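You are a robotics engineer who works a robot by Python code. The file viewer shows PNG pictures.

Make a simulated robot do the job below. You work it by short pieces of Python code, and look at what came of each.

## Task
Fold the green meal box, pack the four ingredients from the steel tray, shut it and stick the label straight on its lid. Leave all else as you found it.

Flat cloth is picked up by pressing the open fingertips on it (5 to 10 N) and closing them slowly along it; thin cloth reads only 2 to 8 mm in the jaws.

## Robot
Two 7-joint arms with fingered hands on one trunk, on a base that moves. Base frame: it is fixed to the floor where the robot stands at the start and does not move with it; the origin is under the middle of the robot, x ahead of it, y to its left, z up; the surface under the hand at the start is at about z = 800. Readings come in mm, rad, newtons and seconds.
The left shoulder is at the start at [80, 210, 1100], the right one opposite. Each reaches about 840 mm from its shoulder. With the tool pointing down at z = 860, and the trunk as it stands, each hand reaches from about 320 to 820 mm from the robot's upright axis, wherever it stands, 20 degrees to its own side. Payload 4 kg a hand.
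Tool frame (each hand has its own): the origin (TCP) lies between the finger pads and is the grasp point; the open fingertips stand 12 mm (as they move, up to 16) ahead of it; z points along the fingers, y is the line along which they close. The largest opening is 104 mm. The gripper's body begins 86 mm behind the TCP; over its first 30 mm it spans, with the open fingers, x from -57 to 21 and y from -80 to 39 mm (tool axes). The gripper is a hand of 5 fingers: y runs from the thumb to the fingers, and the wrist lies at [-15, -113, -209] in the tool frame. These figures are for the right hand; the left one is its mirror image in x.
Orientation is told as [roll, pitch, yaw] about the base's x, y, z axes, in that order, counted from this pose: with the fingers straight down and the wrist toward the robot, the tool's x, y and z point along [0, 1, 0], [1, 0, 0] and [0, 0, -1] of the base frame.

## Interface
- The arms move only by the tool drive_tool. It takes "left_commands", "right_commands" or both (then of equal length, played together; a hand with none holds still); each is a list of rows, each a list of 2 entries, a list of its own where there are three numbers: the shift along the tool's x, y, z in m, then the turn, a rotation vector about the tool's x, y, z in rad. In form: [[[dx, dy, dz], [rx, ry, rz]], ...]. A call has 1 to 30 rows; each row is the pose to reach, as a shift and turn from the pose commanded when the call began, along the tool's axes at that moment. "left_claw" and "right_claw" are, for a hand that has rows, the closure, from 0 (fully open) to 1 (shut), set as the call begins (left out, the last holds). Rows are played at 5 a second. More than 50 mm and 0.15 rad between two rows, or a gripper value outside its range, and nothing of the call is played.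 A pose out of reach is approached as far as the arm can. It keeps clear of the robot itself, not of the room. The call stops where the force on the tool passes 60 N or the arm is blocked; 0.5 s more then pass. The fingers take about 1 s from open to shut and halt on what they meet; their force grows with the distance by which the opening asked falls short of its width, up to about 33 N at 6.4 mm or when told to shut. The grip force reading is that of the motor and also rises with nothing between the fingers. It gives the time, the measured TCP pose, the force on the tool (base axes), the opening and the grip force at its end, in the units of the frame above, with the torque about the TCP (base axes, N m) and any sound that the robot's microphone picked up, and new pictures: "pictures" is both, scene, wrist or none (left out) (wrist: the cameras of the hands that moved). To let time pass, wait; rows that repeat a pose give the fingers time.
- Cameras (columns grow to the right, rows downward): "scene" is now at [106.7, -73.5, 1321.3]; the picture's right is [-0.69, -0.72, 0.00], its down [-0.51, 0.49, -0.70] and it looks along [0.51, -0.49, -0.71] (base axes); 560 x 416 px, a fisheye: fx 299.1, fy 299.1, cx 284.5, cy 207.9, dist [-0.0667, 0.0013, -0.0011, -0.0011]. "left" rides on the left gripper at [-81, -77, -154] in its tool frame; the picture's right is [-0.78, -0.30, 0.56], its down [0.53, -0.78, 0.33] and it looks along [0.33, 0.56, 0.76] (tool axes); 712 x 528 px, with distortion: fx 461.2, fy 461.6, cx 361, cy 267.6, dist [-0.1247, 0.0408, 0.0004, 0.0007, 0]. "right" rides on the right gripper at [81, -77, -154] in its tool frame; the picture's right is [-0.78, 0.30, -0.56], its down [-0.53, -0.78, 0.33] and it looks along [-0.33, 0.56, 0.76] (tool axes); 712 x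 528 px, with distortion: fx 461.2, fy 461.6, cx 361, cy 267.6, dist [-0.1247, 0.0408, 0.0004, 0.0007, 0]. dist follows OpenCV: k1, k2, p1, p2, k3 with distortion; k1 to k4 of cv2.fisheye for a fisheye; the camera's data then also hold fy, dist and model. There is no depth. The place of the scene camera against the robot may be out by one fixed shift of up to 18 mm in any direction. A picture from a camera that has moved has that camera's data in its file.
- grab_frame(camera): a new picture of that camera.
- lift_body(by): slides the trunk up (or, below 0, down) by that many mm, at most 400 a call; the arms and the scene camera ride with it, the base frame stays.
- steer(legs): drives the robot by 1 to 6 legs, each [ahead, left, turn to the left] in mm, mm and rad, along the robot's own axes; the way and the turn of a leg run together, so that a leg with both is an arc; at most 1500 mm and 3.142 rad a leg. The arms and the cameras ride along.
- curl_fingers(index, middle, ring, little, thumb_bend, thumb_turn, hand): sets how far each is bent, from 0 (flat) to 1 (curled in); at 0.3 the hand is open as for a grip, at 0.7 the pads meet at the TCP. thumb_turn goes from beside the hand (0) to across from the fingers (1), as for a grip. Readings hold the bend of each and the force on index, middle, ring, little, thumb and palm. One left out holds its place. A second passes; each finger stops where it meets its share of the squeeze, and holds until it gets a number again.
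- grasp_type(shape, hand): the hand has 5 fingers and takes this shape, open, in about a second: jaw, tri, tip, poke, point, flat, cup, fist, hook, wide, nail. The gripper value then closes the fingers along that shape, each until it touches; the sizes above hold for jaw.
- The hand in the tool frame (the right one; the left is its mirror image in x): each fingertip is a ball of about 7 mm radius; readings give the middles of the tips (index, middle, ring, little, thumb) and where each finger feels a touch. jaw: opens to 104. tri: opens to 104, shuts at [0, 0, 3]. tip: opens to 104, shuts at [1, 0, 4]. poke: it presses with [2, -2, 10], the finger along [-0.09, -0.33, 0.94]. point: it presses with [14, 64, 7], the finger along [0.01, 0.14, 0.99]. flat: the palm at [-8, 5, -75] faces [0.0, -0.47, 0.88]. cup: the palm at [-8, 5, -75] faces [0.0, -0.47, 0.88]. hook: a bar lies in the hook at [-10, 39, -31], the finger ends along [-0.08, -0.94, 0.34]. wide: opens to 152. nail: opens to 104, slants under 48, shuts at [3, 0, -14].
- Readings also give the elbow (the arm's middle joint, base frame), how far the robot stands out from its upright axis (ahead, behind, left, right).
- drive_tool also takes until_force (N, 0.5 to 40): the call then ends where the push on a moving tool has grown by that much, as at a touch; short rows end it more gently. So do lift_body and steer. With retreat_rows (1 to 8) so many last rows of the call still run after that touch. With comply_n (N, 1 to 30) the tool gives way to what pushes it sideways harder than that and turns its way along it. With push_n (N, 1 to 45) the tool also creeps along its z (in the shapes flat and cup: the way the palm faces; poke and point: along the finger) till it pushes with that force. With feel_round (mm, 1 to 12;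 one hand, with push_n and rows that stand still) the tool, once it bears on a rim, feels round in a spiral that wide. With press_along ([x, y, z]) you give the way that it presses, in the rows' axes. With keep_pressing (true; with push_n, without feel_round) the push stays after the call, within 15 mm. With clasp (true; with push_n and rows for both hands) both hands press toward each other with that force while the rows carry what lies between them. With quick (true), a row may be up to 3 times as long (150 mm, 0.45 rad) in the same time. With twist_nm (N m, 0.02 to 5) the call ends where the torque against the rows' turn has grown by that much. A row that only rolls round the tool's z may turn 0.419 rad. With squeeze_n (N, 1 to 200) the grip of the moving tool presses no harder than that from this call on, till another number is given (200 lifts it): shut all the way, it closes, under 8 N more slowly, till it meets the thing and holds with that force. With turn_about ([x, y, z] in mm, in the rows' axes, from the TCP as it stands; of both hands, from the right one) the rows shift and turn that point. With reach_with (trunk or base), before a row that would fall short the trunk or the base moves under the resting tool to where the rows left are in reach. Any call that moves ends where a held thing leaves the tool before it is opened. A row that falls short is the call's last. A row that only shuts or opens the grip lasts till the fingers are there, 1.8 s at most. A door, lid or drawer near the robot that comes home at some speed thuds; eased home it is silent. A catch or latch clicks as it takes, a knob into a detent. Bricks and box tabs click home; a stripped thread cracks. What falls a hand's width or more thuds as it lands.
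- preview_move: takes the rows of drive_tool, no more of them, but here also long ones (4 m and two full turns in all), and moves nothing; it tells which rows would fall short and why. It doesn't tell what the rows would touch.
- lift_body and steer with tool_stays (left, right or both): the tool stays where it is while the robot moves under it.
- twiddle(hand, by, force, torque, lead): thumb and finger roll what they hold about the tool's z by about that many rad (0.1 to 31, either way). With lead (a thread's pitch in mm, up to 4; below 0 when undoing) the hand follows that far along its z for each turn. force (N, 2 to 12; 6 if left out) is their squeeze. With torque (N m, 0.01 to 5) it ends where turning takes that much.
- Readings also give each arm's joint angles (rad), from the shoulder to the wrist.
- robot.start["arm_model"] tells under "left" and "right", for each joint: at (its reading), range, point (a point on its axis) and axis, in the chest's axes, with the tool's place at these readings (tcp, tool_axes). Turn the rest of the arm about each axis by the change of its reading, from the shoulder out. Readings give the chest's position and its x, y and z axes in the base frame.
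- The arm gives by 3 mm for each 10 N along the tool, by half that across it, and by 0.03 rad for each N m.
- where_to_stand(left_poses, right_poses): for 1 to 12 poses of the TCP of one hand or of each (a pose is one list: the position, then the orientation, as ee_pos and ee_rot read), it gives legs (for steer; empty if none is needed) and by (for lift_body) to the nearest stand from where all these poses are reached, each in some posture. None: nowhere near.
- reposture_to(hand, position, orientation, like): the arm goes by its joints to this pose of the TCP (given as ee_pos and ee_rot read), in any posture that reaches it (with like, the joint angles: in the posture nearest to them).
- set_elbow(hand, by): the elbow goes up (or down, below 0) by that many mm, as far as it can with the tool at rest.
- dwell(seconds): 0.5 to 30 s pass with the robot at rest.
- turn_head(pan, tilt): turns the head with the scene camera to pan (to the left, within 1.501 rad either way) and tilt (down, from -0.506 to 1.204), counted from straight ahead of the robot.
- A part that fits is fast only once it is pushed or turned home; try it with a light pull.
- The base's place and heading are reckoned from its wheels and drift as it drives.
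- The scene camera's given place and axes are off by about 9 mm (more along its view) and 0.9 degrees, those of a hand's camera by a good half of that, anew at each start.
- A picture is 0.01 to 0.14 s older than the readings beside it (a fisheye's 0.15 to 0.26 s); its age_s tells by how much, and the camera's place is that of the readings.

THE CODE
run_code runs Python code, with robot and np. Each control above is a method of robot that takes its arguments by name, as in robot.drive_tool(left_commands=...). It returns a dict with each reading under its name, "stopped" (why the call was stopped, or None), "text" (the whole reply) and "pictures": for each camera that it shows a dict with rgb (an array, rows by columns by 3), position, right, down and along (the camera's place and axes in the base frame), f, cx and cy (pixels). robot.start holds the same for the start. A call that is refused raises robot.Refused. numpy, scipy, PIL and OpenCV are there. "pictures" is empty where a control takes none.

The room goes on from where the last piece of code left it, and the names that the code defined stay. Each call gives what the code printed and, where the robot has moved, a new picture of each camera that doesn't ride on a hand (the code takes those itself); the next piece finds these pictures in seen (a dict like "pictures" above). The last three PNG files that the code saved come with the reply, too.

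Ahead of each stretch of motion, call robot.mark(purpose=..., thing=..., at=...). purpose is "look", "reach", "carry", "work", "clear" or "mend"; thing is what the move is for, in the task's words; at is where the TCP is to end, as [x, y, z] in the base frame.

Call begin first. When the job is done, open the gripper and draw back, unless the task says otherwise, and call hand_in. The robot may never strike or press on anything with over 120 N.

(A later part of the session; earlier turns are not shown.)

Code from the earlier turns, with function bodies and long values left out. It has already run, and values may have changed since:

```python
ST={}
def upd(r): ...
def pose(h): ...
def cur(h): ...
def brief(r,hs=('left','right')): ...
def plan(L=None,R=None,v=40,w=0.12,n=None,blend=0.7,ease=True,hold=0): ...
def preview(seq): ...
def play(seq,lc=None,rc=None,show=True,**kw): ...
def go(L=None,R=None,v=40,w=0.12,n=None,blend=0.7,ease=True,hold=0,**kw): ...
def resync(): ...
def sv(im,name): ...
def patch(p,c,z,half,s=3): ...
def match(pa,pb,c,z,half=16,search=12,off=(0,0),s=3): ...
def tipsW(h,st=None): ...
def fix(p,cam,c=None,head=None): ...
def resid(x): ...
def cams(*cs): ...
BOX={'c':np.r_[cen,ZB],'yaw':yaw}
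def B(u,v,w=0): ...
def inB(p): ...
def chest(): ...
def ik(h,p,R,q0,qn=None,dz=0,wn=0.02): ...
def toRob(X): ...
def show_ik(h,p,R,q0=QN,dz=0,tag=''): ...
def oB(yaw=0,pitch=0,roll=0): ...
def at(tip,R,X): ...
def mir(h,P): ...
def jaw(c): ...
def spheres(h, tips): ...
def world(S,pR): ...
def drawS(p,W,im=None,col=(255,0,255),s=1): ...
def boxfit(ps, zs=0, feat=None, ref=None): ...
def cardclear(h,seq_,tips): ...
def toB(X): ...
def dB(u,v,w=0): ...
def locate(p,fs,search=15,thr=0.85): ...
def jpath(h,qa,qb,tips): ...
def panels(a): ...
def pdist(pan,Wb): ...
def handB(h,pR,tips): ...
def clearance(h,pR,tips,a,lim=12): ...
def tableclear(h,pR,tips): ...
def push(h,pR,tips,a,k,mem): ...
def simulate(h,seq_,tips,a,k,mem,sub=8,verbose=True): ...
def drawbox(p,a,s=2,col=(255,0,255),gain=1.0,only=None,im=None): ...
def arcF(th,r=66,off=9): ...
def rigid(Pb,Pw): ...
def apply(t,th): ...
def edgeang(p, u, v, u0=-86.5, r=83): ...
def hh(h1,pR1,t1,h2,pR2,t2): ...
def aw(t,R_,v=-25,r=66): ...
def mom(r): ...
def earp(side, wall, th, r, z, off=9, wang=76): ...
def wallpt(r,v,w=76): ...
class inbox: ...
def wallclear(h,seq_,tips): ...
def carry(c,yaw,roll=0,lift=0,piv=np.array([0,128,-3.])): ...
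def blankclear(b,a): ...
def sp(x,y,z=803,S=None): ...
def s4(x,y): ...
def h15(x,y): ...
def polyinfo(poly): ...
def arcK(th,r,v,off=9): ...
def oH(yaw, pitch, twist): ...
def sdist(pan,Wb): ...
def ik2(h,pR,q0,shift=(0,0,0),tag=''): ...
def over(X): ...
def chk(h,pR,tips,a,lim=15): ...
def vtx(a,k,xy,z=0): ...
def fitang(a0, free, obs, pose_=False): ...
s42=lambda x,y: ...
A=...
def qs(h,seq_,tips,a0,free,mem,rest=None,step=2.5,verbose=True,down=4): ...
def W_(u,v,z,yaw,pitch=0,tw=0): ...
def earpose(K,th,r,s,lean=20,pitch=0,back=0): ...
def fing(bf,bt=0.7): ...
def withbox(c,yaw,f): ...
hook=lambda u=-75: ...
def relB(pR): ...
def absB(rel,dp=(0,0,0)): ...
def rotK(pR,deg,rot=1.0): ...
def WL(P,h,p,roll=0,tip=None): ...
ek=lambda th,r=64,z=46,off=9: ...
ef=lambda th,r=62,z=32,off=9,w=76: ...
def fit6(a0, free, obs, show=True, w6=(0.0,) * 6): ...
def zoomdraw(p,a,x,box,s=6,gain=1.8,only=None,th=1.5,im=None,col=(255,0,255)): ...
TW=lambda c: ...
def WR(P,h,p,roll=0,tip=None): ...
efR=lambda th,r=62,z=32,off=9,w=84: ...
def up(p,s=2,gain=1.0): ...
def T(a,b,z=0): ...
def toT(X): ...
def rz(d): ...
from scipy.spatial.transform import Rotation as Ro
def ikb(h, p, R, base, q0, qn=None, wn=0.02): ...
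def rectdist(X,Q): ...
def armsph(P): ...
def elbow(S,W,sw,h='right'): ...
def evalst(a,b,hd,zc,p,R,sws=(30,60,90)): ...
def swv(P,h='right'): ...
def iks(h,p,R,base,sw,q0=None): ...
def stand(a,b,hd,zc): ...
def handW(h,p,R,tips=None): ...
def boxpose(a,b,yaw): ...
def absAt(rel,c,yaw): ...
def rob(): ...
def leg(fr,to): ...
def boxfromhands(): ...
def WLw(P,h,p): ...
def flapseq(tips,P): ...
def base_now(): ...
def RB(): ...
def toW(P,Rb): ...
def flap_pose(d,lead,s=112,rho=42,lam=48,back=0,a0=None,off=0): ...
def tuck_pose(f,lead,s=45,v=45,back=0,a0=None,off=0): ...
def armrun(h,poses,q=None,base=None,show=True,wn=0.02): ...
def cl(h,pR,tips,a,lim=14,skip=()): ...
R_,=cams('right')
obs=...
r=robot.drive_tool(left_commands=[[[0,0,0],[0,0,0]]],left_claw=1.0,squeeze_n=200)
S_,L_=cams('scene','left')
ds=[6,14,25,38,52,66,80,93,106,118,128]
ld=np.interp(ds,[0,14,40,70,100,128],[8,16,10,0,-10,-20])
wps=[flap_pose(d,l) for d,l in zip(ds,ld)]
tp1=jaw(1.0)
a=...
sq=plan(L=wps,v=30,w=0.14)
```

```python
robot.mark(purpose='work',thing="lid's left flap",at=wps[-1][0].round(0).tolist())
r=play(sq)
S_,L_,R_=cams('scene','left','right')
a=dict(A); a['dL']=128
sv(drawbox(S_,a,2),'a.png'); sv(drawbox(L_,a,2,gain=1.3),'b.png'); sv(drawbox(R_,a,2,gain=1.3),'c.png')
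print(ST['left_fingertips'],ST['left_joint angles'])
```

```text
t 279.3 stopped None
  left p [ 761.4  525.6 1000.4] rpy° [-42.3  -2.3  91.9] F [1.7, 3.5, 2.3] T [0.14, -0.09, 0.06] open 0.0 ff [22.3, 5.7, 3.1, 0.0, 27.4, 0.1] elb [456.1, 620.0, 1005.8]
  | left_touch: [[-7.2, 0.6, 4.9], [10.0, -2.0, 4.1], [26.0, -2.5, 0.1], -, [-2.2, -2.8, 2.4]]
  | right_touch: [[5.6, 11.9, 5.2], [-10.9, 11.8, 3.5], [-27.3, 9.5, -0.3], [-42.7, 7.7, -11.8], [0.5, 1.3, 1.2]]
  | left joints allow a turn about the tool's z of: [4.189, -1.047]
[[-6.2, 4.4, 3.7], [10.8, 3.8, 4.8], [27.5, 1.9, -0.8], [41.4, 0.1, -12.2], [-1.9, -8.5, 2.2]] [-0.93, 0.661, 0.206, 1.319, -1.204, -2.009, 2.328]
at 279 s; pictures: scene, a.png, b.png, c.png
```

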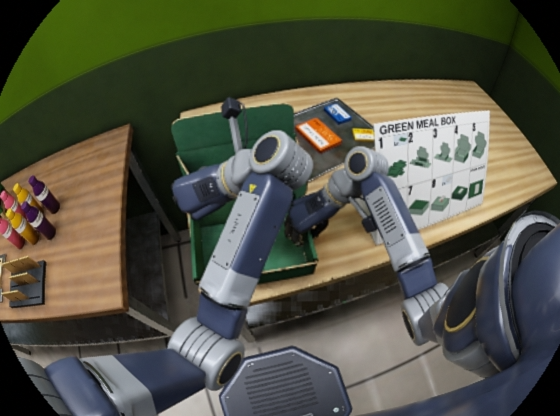

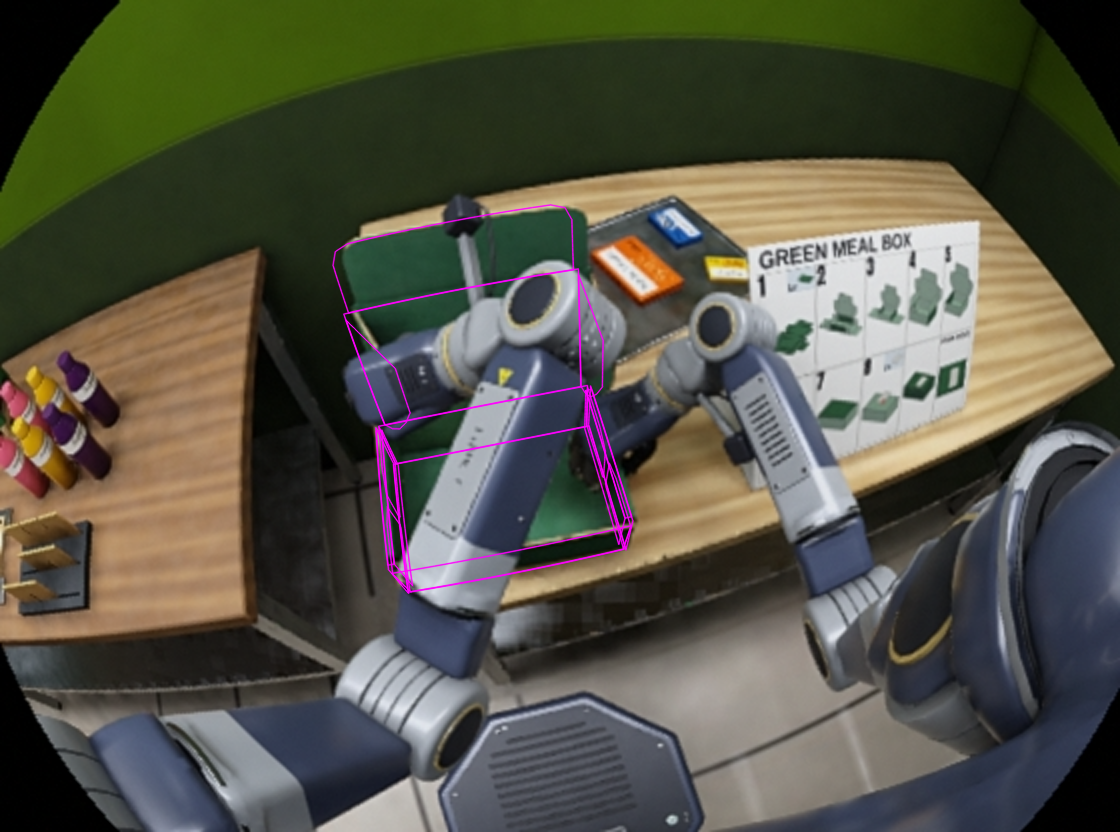

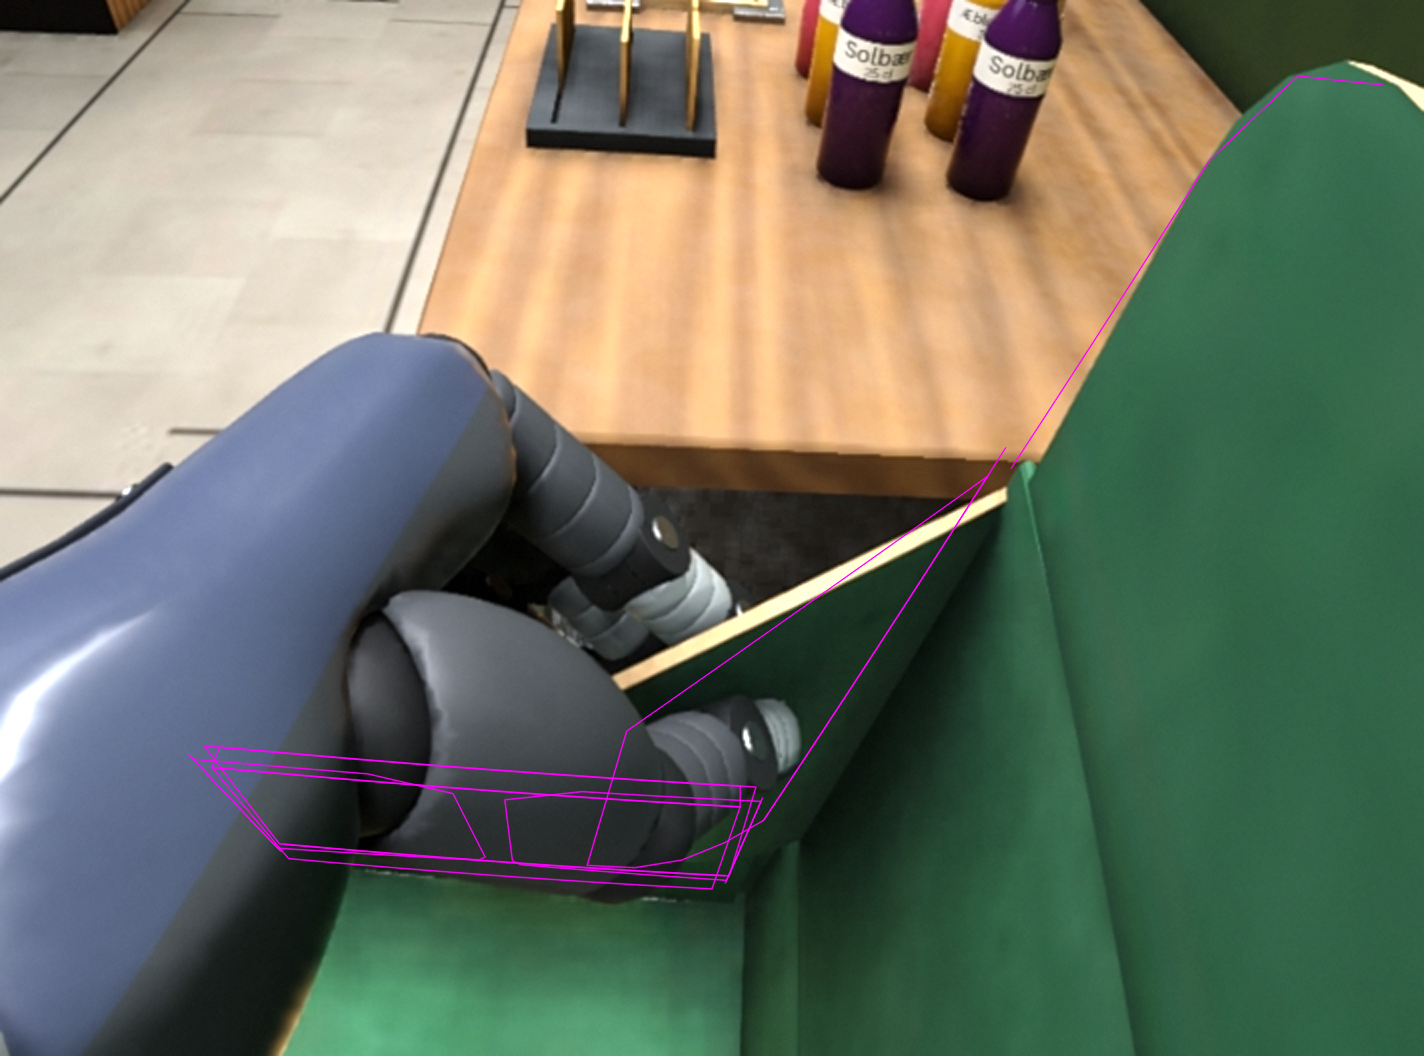

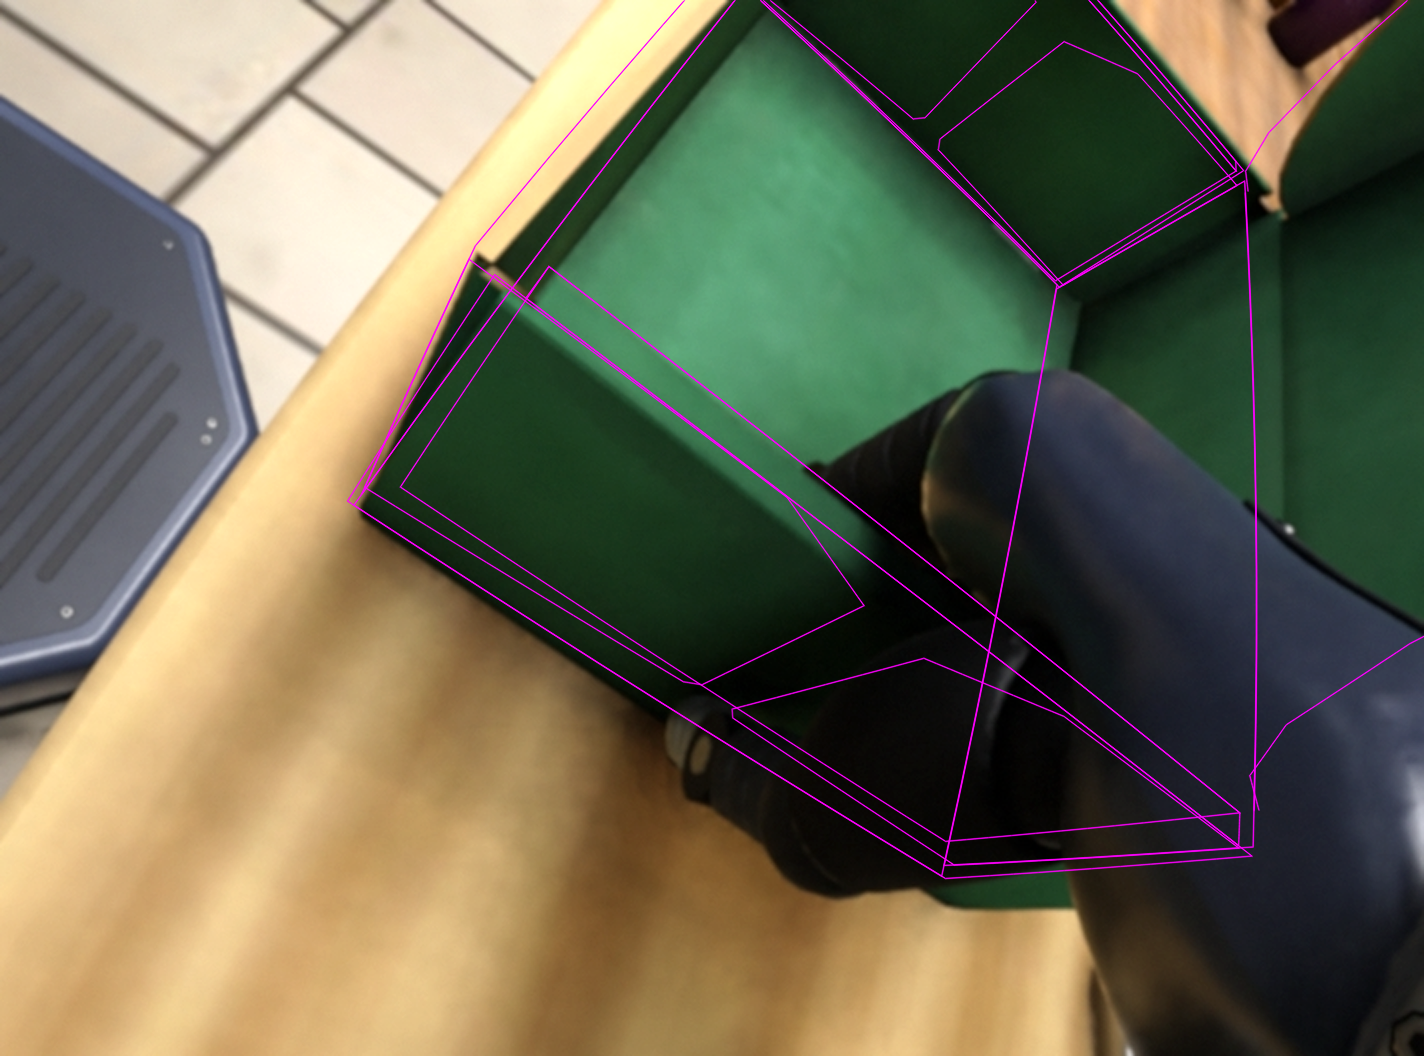

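```python
obs=[(L_,'dL',(161,0),1008/2,495/2),(L_,'lid',(168.5,117),1030/2,463/2),(L_,'lid',(0,117),800/2,842/2),(L_,'base',(85,119.5),745/2,895/2),
     (S_,'base',(-86.5,-128),311.5,273.5),(S_,'F',(-83,-125),314.5,262),(S_,'lid',(168.5,117),356/2,311/2),
     (R_,'base',(-86.5,-128),360/2,512/2),(R_,'base',(85,119.5),1082/2,303/2),(R_,'lid',(0,117),1283/2,217/2),(R_,'base',(86.5,-128),953/2,907/2)]
a=fitang(dict(A,dL=115),['F','K','lid'],obs,pose_=True); 
A.update({k_:float(v) for k_,v in a.items()})
print(toT(BOX['c']),BOX['yaw']+13.6)
(Rp,o),_=panels(dict(A,dL=0))['dL']; t=Rp.T@(toB(pose('left')[0]+pose('left')[1]@np.array([0,-2,3]))-o); print('pinch in flap frame',t,np.degrees(np.arctan2(t[2],t[1])))
```

```text
{'F': 84.6, 'K': 85.7, 'lid': 0.4} [ 5.52 -3.85 -1.47] res [ 1.  -0.3 -1.3  1.2 -0.1 -2.7 -0.3  6.8  0.4 -0.8  0.3 -0.1 -4.3 -0.7  3.2  0.2 -8.5  5.8 -9.9  2.3 -3.9 -5.8]
[111.95 493.98 803.  ] -4.213231020059824
pinch in flap frame [111.59 -23.11  36.86] 122.0892198305712
at 279 s; pictures: none, as the robot has not moved
```

```python
A['lid']=-1.5; A['dL']=63
tpo=TW(0.66)*[1,1,1]; tpo[:,2]-=4
def slerpR(R0,R1,t): return R0@Ro.from_rotvec(t*Ro.from_matrix(R0.T@R1).as_rotvec()).as_matrix()
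pre=tuck_pose(0,16,back=58)
f1=flap_pose(110,-14,back=6); f2=flap_pose(92,-8,back=40); f3=flap_pose(80,-8,back=85)
v1=(B(15,105,325),slerpR(f3[1],pre[1],0.45)); v2=(B(85,52,380),slerpR(f3[1],pre[1],0.9))
wps=[f1,f2,f3,v1,v2,pre]
sq=plan(L=wps,v=44,w=0.145); print(len(sq['left']))
for i,pR in enumerate(sq['left']): print(i,toB(pR[0]).round(0),cl('left',pR,tpo,A,22))
preview(sq)
```

```text
16
0 [ 62.  97. 198.] {'lid': (21.9, 'T1.0'), 'dL': (-1.8, 'I0.9')}
1 [ 59. 102. 202.] {'dL': (-8.7, 'I0.8')}
2 [ 48. 111. 214.] {'dL': (-7.1, 'I1.0')}
3 [ 31. 123. 232.] {'dL': (1.9, 'I1.0')}
4 [ 16. 137. 253.] {}
5 [ 10. 138. 270.] {}
6 [ 11. 129. 284.] {}
7 [ 12. 121. 298.] {}
8 [ 14. 112. 312.] {}
9 [ 19. 103. 326.] {}
10 [ 32.  92. 338.] {}
11 [ 47.  81. 350.] {}
12 [ 62.  69. 362.] {}
13 [ 78.  58. 373.] {}
14 [ 95.  48. 365.] {}
15 [104.  45. 351.] {}
every row is in reach
left fingertips at the last pose, as now bent (base frame): [[787.0, 458.0, 1150.0], [792.0, 474.0, 1150.0], [795.0, 489.0, 1155.0], [796.0, 506.0, 1166.0], [777.0, 466.0, 1150.0]]
at 279 s; pictures: scene
```

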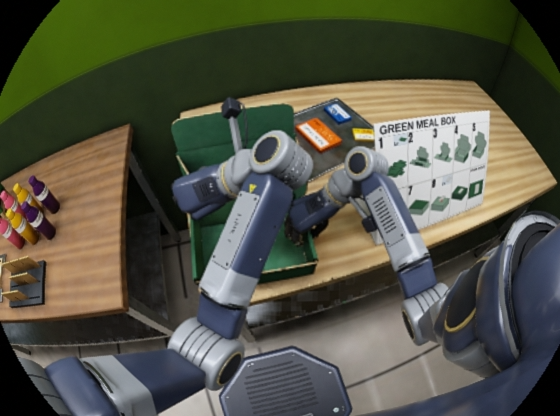

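```python
a_=dict(A,lid=0.4)
f0=flap_pose(113,-15,a0=a_); f1=flap_pose(102,-12,a0=a_); f2=flap_pose(90,-10,back=38); f3=flap_pose(80,-8,back=85)
sq=plan(L=[f0,f1,f2,f3,v1,v2,pre],v=44,w=0.145); print(len(sq['left']),[toB(p).round(0) for p,_ in sq['left'][:4]])
robot.mark(purpose='reach',thing="lid's tuck",at=tuck_pose(0,10)[0].round(0).tolist())
r=play(sq,lc=0.66)
S_,L_,R_=cams('scene','left','right')
sv(drawbox(S_,A,2),'a.png'); sv(drawbox(L_,A,2,gain=1.3),'b.png'); sv(drawbox(R_,A,2,gain=1.3),'c.png')
print(ST['left_fingertips'],ST['left_joint angles'])
```

```text
16 [array([ 62.,  97., 196.]), array([ 61., 101., 196.]), array([ 56., 109., 201.]), array([ 41., 120., 219.])]
t 283.8 stopped None
  left p [ 786.8  467.  1153.8] rpy° [ -0.2 -10.2 -17.5] F [0.2, 0.6, -0.7] T [-0.04, 0.04, 0.02] open 51.6 ff [0.0, 0.1, 0.0, 0.1, 0.0, 0.1] elb [537.9, 593.7, 1067.1]
  | right_touch: [[6.0, 12.6, 5.2], [-10.1, 10.2, 3.7], [-27.2, 9.0, 0.6], [-42.5, 8.6, -11.5], [0.4, 1.8, 1.4]]
  | left joints allow a turn about the tool's z of: [2.618, -1.92]
[[-5.3, 32.8, 4.9], [11.6, 32.6, 3.9], [28.7, 34.4, -0.4], [43.2, 35.7, -11.6], [0.1, -33.8, 2.7]] [-0.656, 0.967, 0.152, 1.691, -0.463, -1.827, 0.136]
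at 284 s; pictures: scene, a.png, b.png, c.png
```

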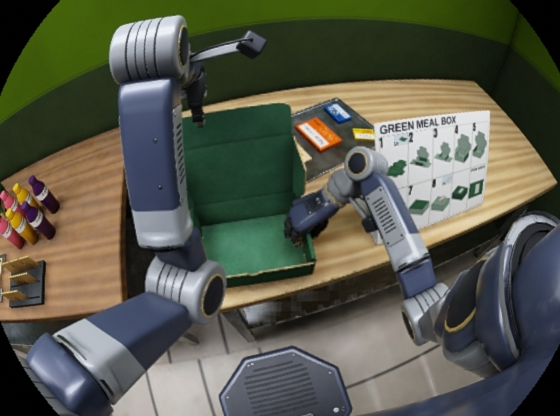

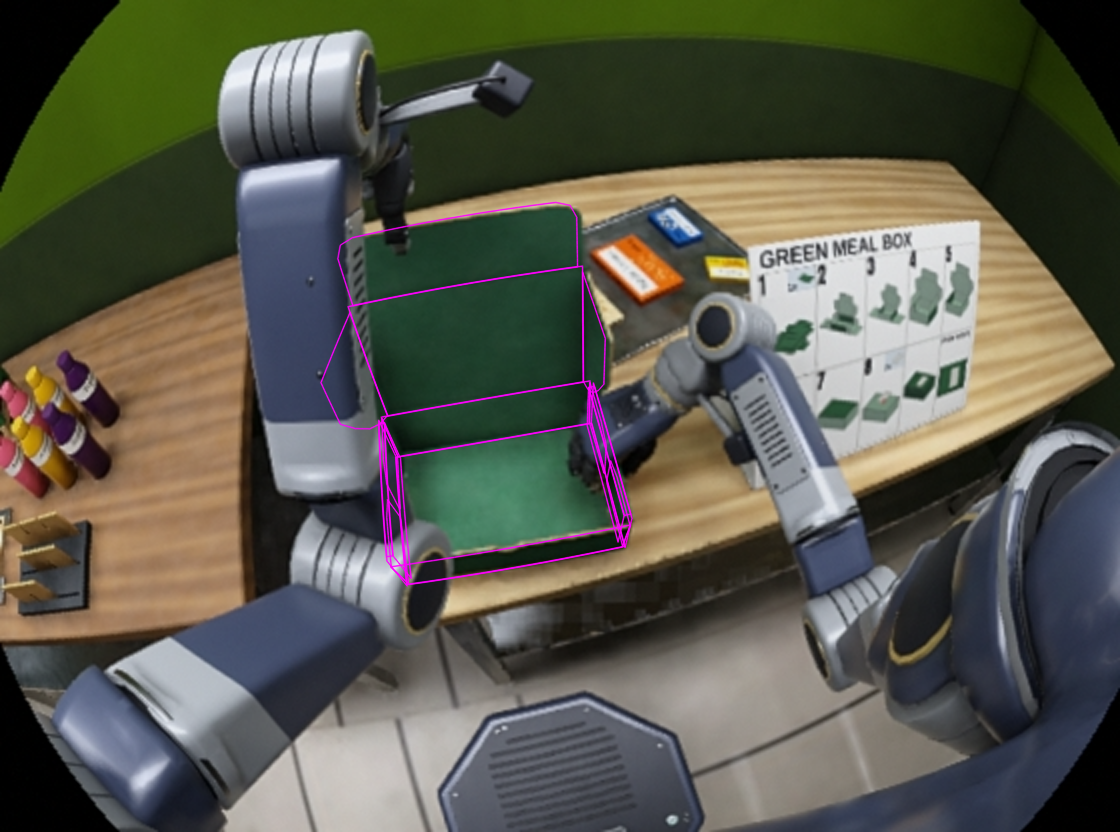

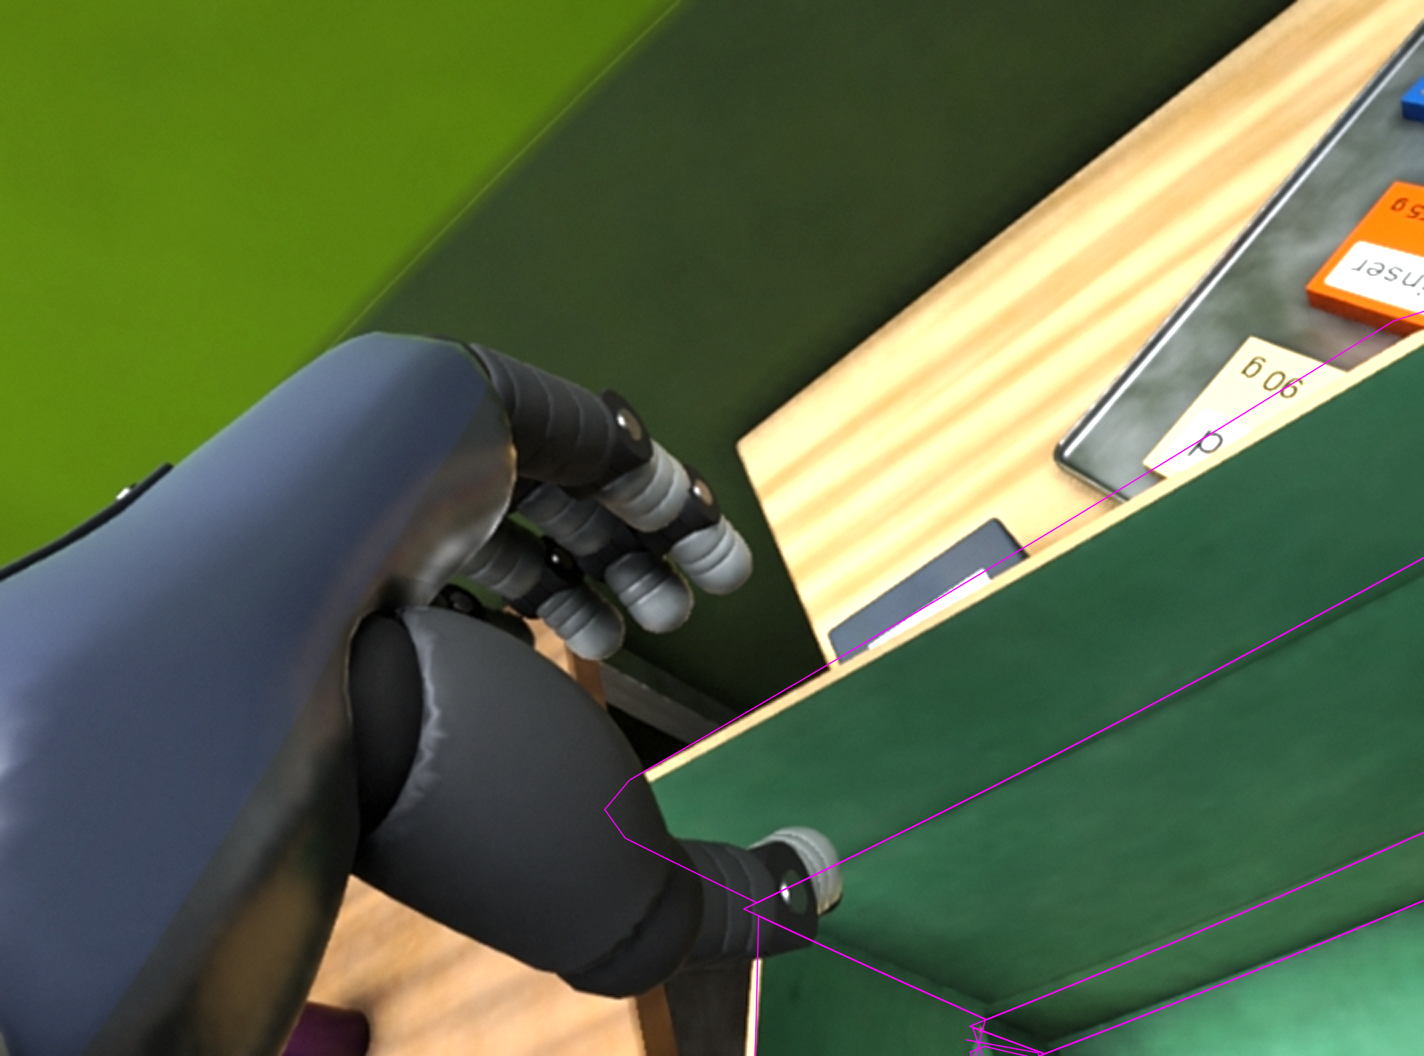

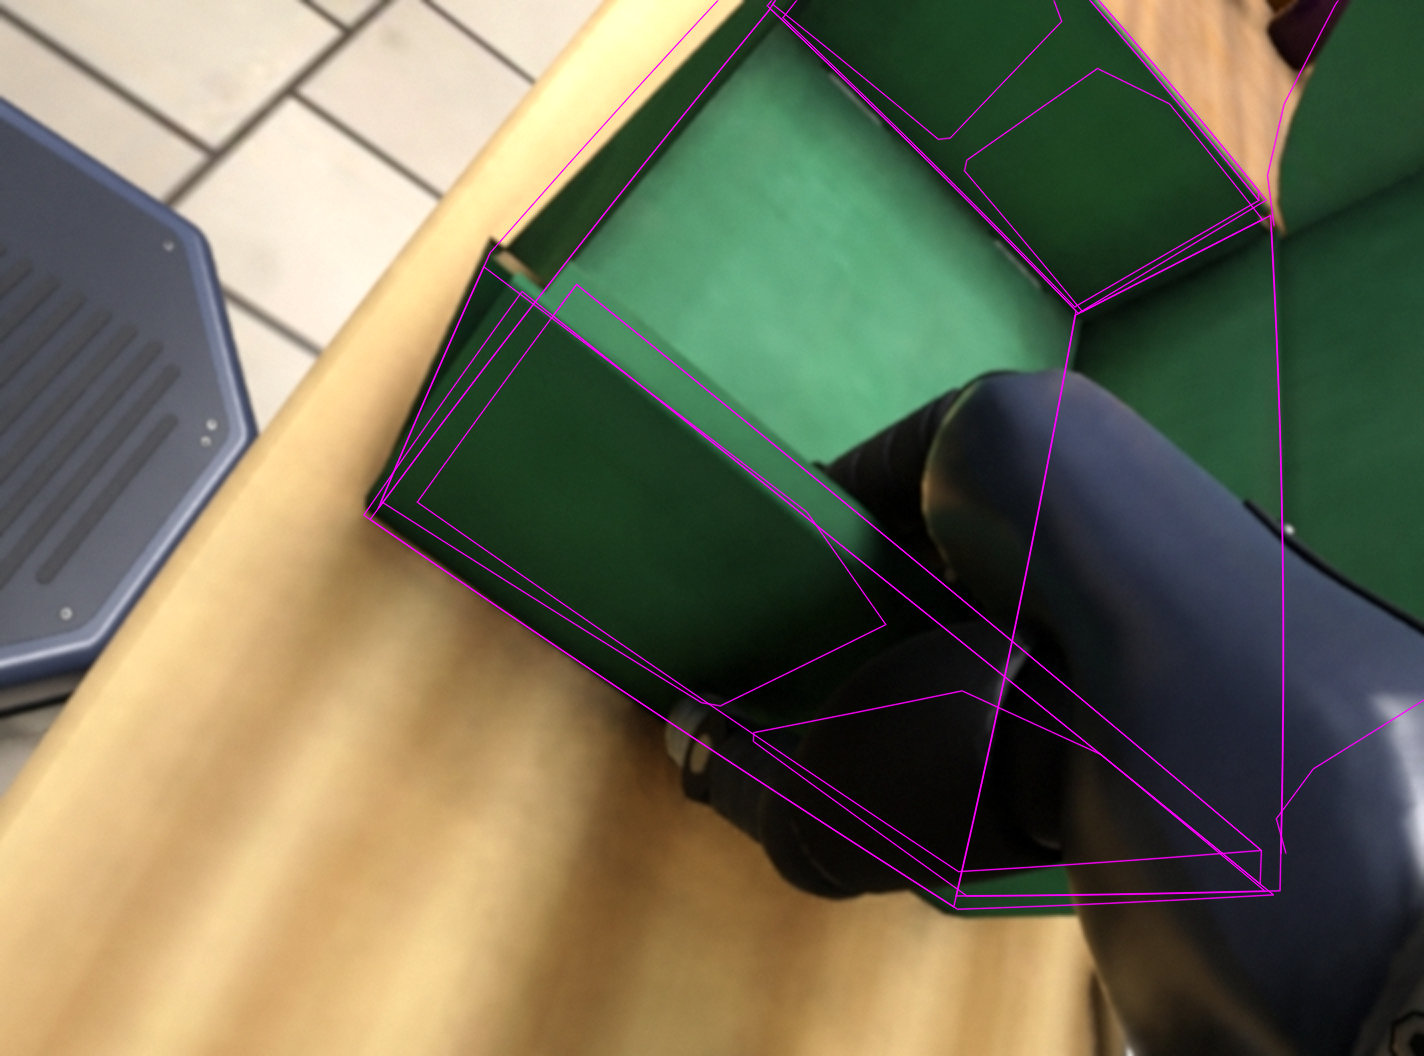

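```python
SD,LD=S_,L_
obs=[(L_,'lid',(0,117),985/2,1005/2),(S_,'base',(-86.5,-128),311,273.5),(S_,'F',(-83,-125),313.5,262),(S_,'lid',(168.5,-117),587/2,269/2),(S_,'tuck',(72,-106),575/2,209/2),
     (R_,'base',(-86.5,-128),364/2,505/2),(R_,'base',(85,119.5),1082/2,318/2),(R_,'lid',(0,117),1281/2,236/2),(R_,'base',(86.5,-128),953/2,913/2),(R_,'F',(-83,-125),493/2,240/2)]
a=fitang(A,['F','K','lid','tuck'],obs,pose_=True); 
print(toT(BOX['c']),BOX['yaw']+13.6)
sv(drawbox(L_,a,2,gain=1.3),'b.png'); sv(zoomdraw(S_,a,None,(150,90,330,300),s=5,gain=1.4) if False else drawbox(S_,a,2,gain=1.3),'a.png')
```

```text
{'F': 85.5, 'K': 84.7, 'lid': 1.9, 'tuck': -0.6} [ 0.78 -0.33 -1.26] res [ 0.5  0.2  0.3  0.1  0.4  0.4 -0.7  0.2 -0.5  0.2  1.   0.6 -3.3  5.1 -1.6  1.6 -3.5 -1.6  0.1 -0.1]
[112.79 493.85 803.  ] -5.473483103462923
at 284 s; pictures: b.png, a.png
```

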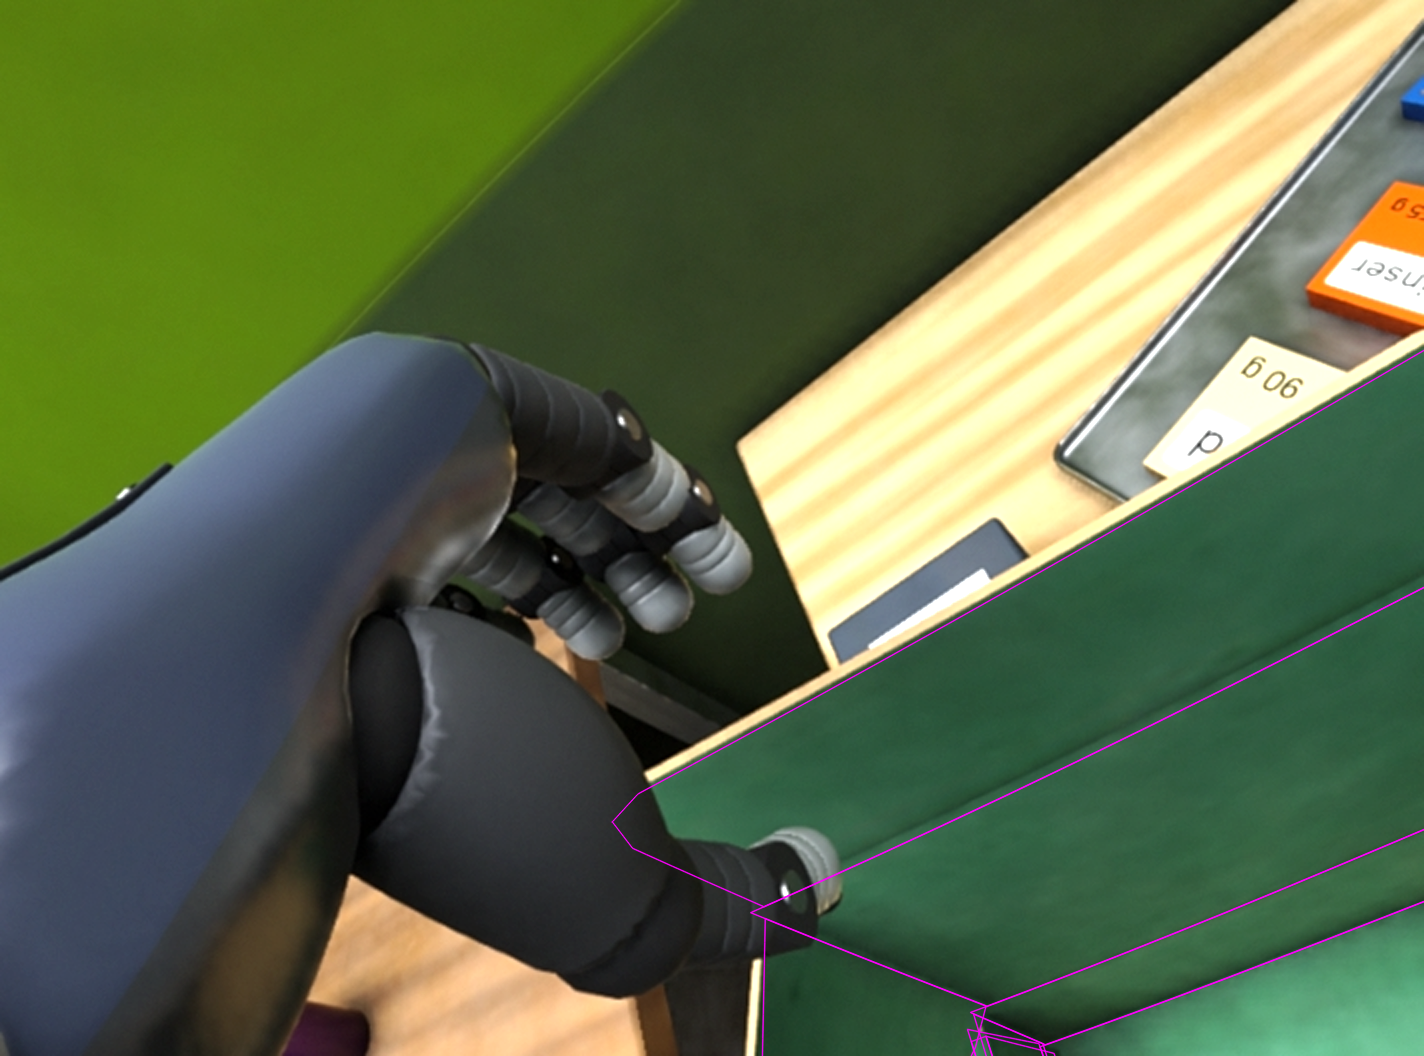

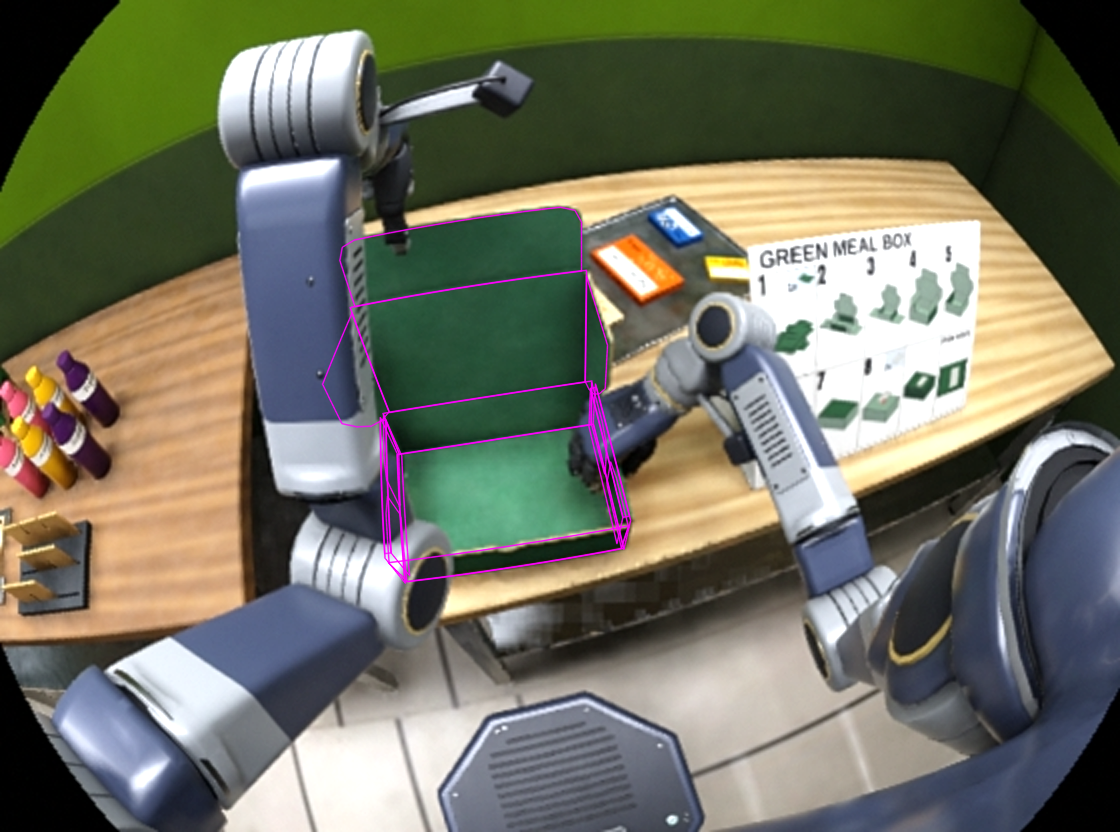

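```python
A.update({k_:float(v) for k_,v in a.items()}); A['tuck']=0; A['lid']=0.8
r=go(L=[tuck_pose(0,10,back=3)],v=26,show=False)
r=robot.drive_tool(left_commands=[[[0,0,0],[0,0,0]]],left_claw=1.0); upd(r); brief(r)
print(r['left_fingertips'])
fs=[6,14,25,38,52,66,80,93,105,117]
ld=np.interp(fs,[0,14,40,70,100,117],[10,18,12,0,-12,-19]); th=np.interp(fs,[0,30,117],[0.8,0,-8])
wps=[tuck_pose(f,l,back=3,a0=dict(A,lid=t)) for f,l,t in zip(fs,ld,th)]
for f,t,w in list(zip(fs,th,wps))[5:]:
    print(f,toB(w[0]).round(0),cl('left',w,tp1,dict(A,tuck=f,lid=t),35,skip=('tuck',)),hh('left',w,tp1,'right',pose('right'),tp1))
o=armrun('left',wps[3::2])
sq=plan(L=wps,v=30,w=0.14); print(len(sq['left'])); preview(sq)
```

```text
! left off by [-2.9  0.3 -1.5]
t 287.4 stopped None
  left p [ 791.7  460.6 1098.3] rpy° [  0.2  -5.5 -19.5] F [-0.2, 0.2, -0.2] T [0.1, 0.02, -0.33] open 0.0 ff [15.3, 7.8, 6.2, 3.0, 32.8, 0.1] elb [523.4, 605.4, 1046.3]
  right p [625.9 330.9 823.5] rpy° [ 0.1  0.6 75.3] F [-0.1, -0.8, 2.9] T [0.01, 0.04, 0.06] open 11.0 ff [4.2, 2.0, 1.4, 0.9, 9.3, 0.1] elb [321.1, 273.3, 972.9]
  | left_mean force: [-0.02, 0.14, 0.05]
  | left_touch: [[-6.3, -0.4, 2.8], [9.3, 0.7, 2.0], [28.4, 0.6, 0.1], [43.2, 2.3, -12.3], [0.0, -2.8, 2.4]]
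  | right_mean force: [-0.4, -1.09, 4.07]
  | right_touch: [[6.9, 12.1, 4.3], [-10.9, 10.2, 4.1], [-26.8, 8.7, 1.2], [-42.7, 7.9, -11.5], [1.3, 2.0, 1.1]]
  | left joints allow a turn about the tool's z of: [2.443, -1.92]
[[-7.1, 4.1, 4.4], [8.8, 5.0, 2.9], [27.5, 5.3, -0.5], [42.9, 6.1, -11.8], [0.4, -6.5, 2.8]]
66 [ 79.  45. 274.] {} (151.7, 'cam', 'cam')
80 [ 78.  45. 264.] {} (138.0, 'cam', 'cam')
93 [ 79.  45. 254.] {'lid': (34.9, 'I1.0')} (129.0, 'cam', 'cam')
105 [ 82.  45. 244.] {'lid': (34.1, 'M1.0')} (113.4, 'cam', 'palm')
117 [ 86.  45. 235.] {'F': (20.2, 'wrist'), 'lid': (30.0, 'T1.0')} (90.2, 'cam', 'palm')
0 [-0.74  0.26  0.06  1.98 -0.72 -0.98  0.54] 0.0 0.0 sw -1 elbow T [-197.  704.  960.] wrist T [ -22.  567. 1162.] card 393
1 [-0.76  0.05  0.04  1.91 -1.22 -0.67  1.06] 0.0 0.0 sw 0 elbow T [-242.  746.  954.] wrist T [ -40.  569. 1087.] card 383
2 [-0.78 -0.02  0.06  1.71 -1.99 -0.64  1.84] 0.0 0.0 sw 0 elbow T [-258.  762.  955.] wrist T [ -35.  568. 1011.] card 363
3 [-0.74  0.02  0.07  1.45 -2.48 -0.85  2.34] 0.0 0.0 sw 0 elbow T [-250.  752.  954.] wrist T [-13. 566. 944.] card 343
11
every row is in reach
left fingertips at the last pose, as now bent (base frame): [[771.0, 460.0, 1041.0], [775.0, 475.0, 1042.0], [779.0, 494.0, 1042.0], [772.0, 512.0, 1044.0], [771.0, 467.0, 1030.0]]
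at 287 s; pictures: scene
```

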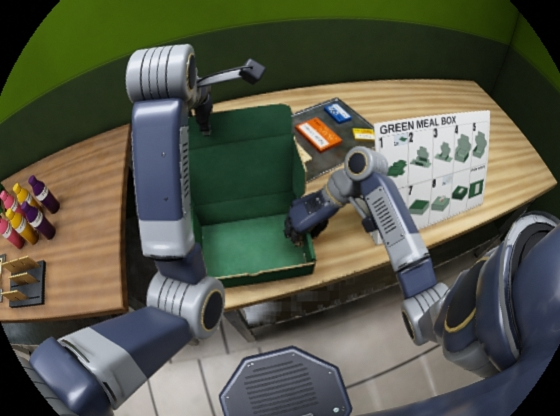

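```python
robot.mark(purpose='work',thing="lid's tuck",at=wps[-1][0].round(0).tolist())
r=play(sq)
S_,L_,R_=cams('scene','left','right')
a=dict(A,tuck=117,lid=-8)
sv(drawbox(S_,a,2),'a.png'); sv(drawbox(L_,a,2,gain=1.3),'b.png'); sv(drawbox(R_,a,2,gain=1.3),'c.png')
print(ST['left_fingertips'],ST['left_joint angles'])
```

```text
! left off by [-2.8  2.4  7.2]
t 290.0 stopped None
  left p [ 768.4  470.2 1044.9] rpy° [  1.9 -86.  -21. ] F [0.5, 0.5, 12.1] T [0.1, -0.37, 0.01] open 0.0 ff [23.5, 11.2, 6.4, 0.0, 29.7, 0.1] elb [382.6, 790.1, 952.3]
  | left_touch: [[-5.8, 0.9, 5.8], [12.6, 1.0, 6.3], [27.8, -0.6, 1.4], -, [-0.1, -2.8, 0.5]]
  | right_touch: [[6.1, 12.5, 4.7], [-11.5, 10.3, 5.3], [-26.9, 8.8, 0.4], [-43.7, 8.1, -12.5], [1.1, 2.2, 0.7]]
  | left joints allow a turn about the tool's z of: [0.349, -1.92]
[[-6.0, 4.5, 3.8], [12.2, 4.8, 3.0], [27.7, 4.0, 0.6], [42.2, 5.2, -13.4], [0.4, -6.7, 2.3]] [-0.74, 0.012, 0.077, 1.466, -2.506, -0.859, 2.356]
at 290 s; pictures: scene, a.png, b.png, c.png
```

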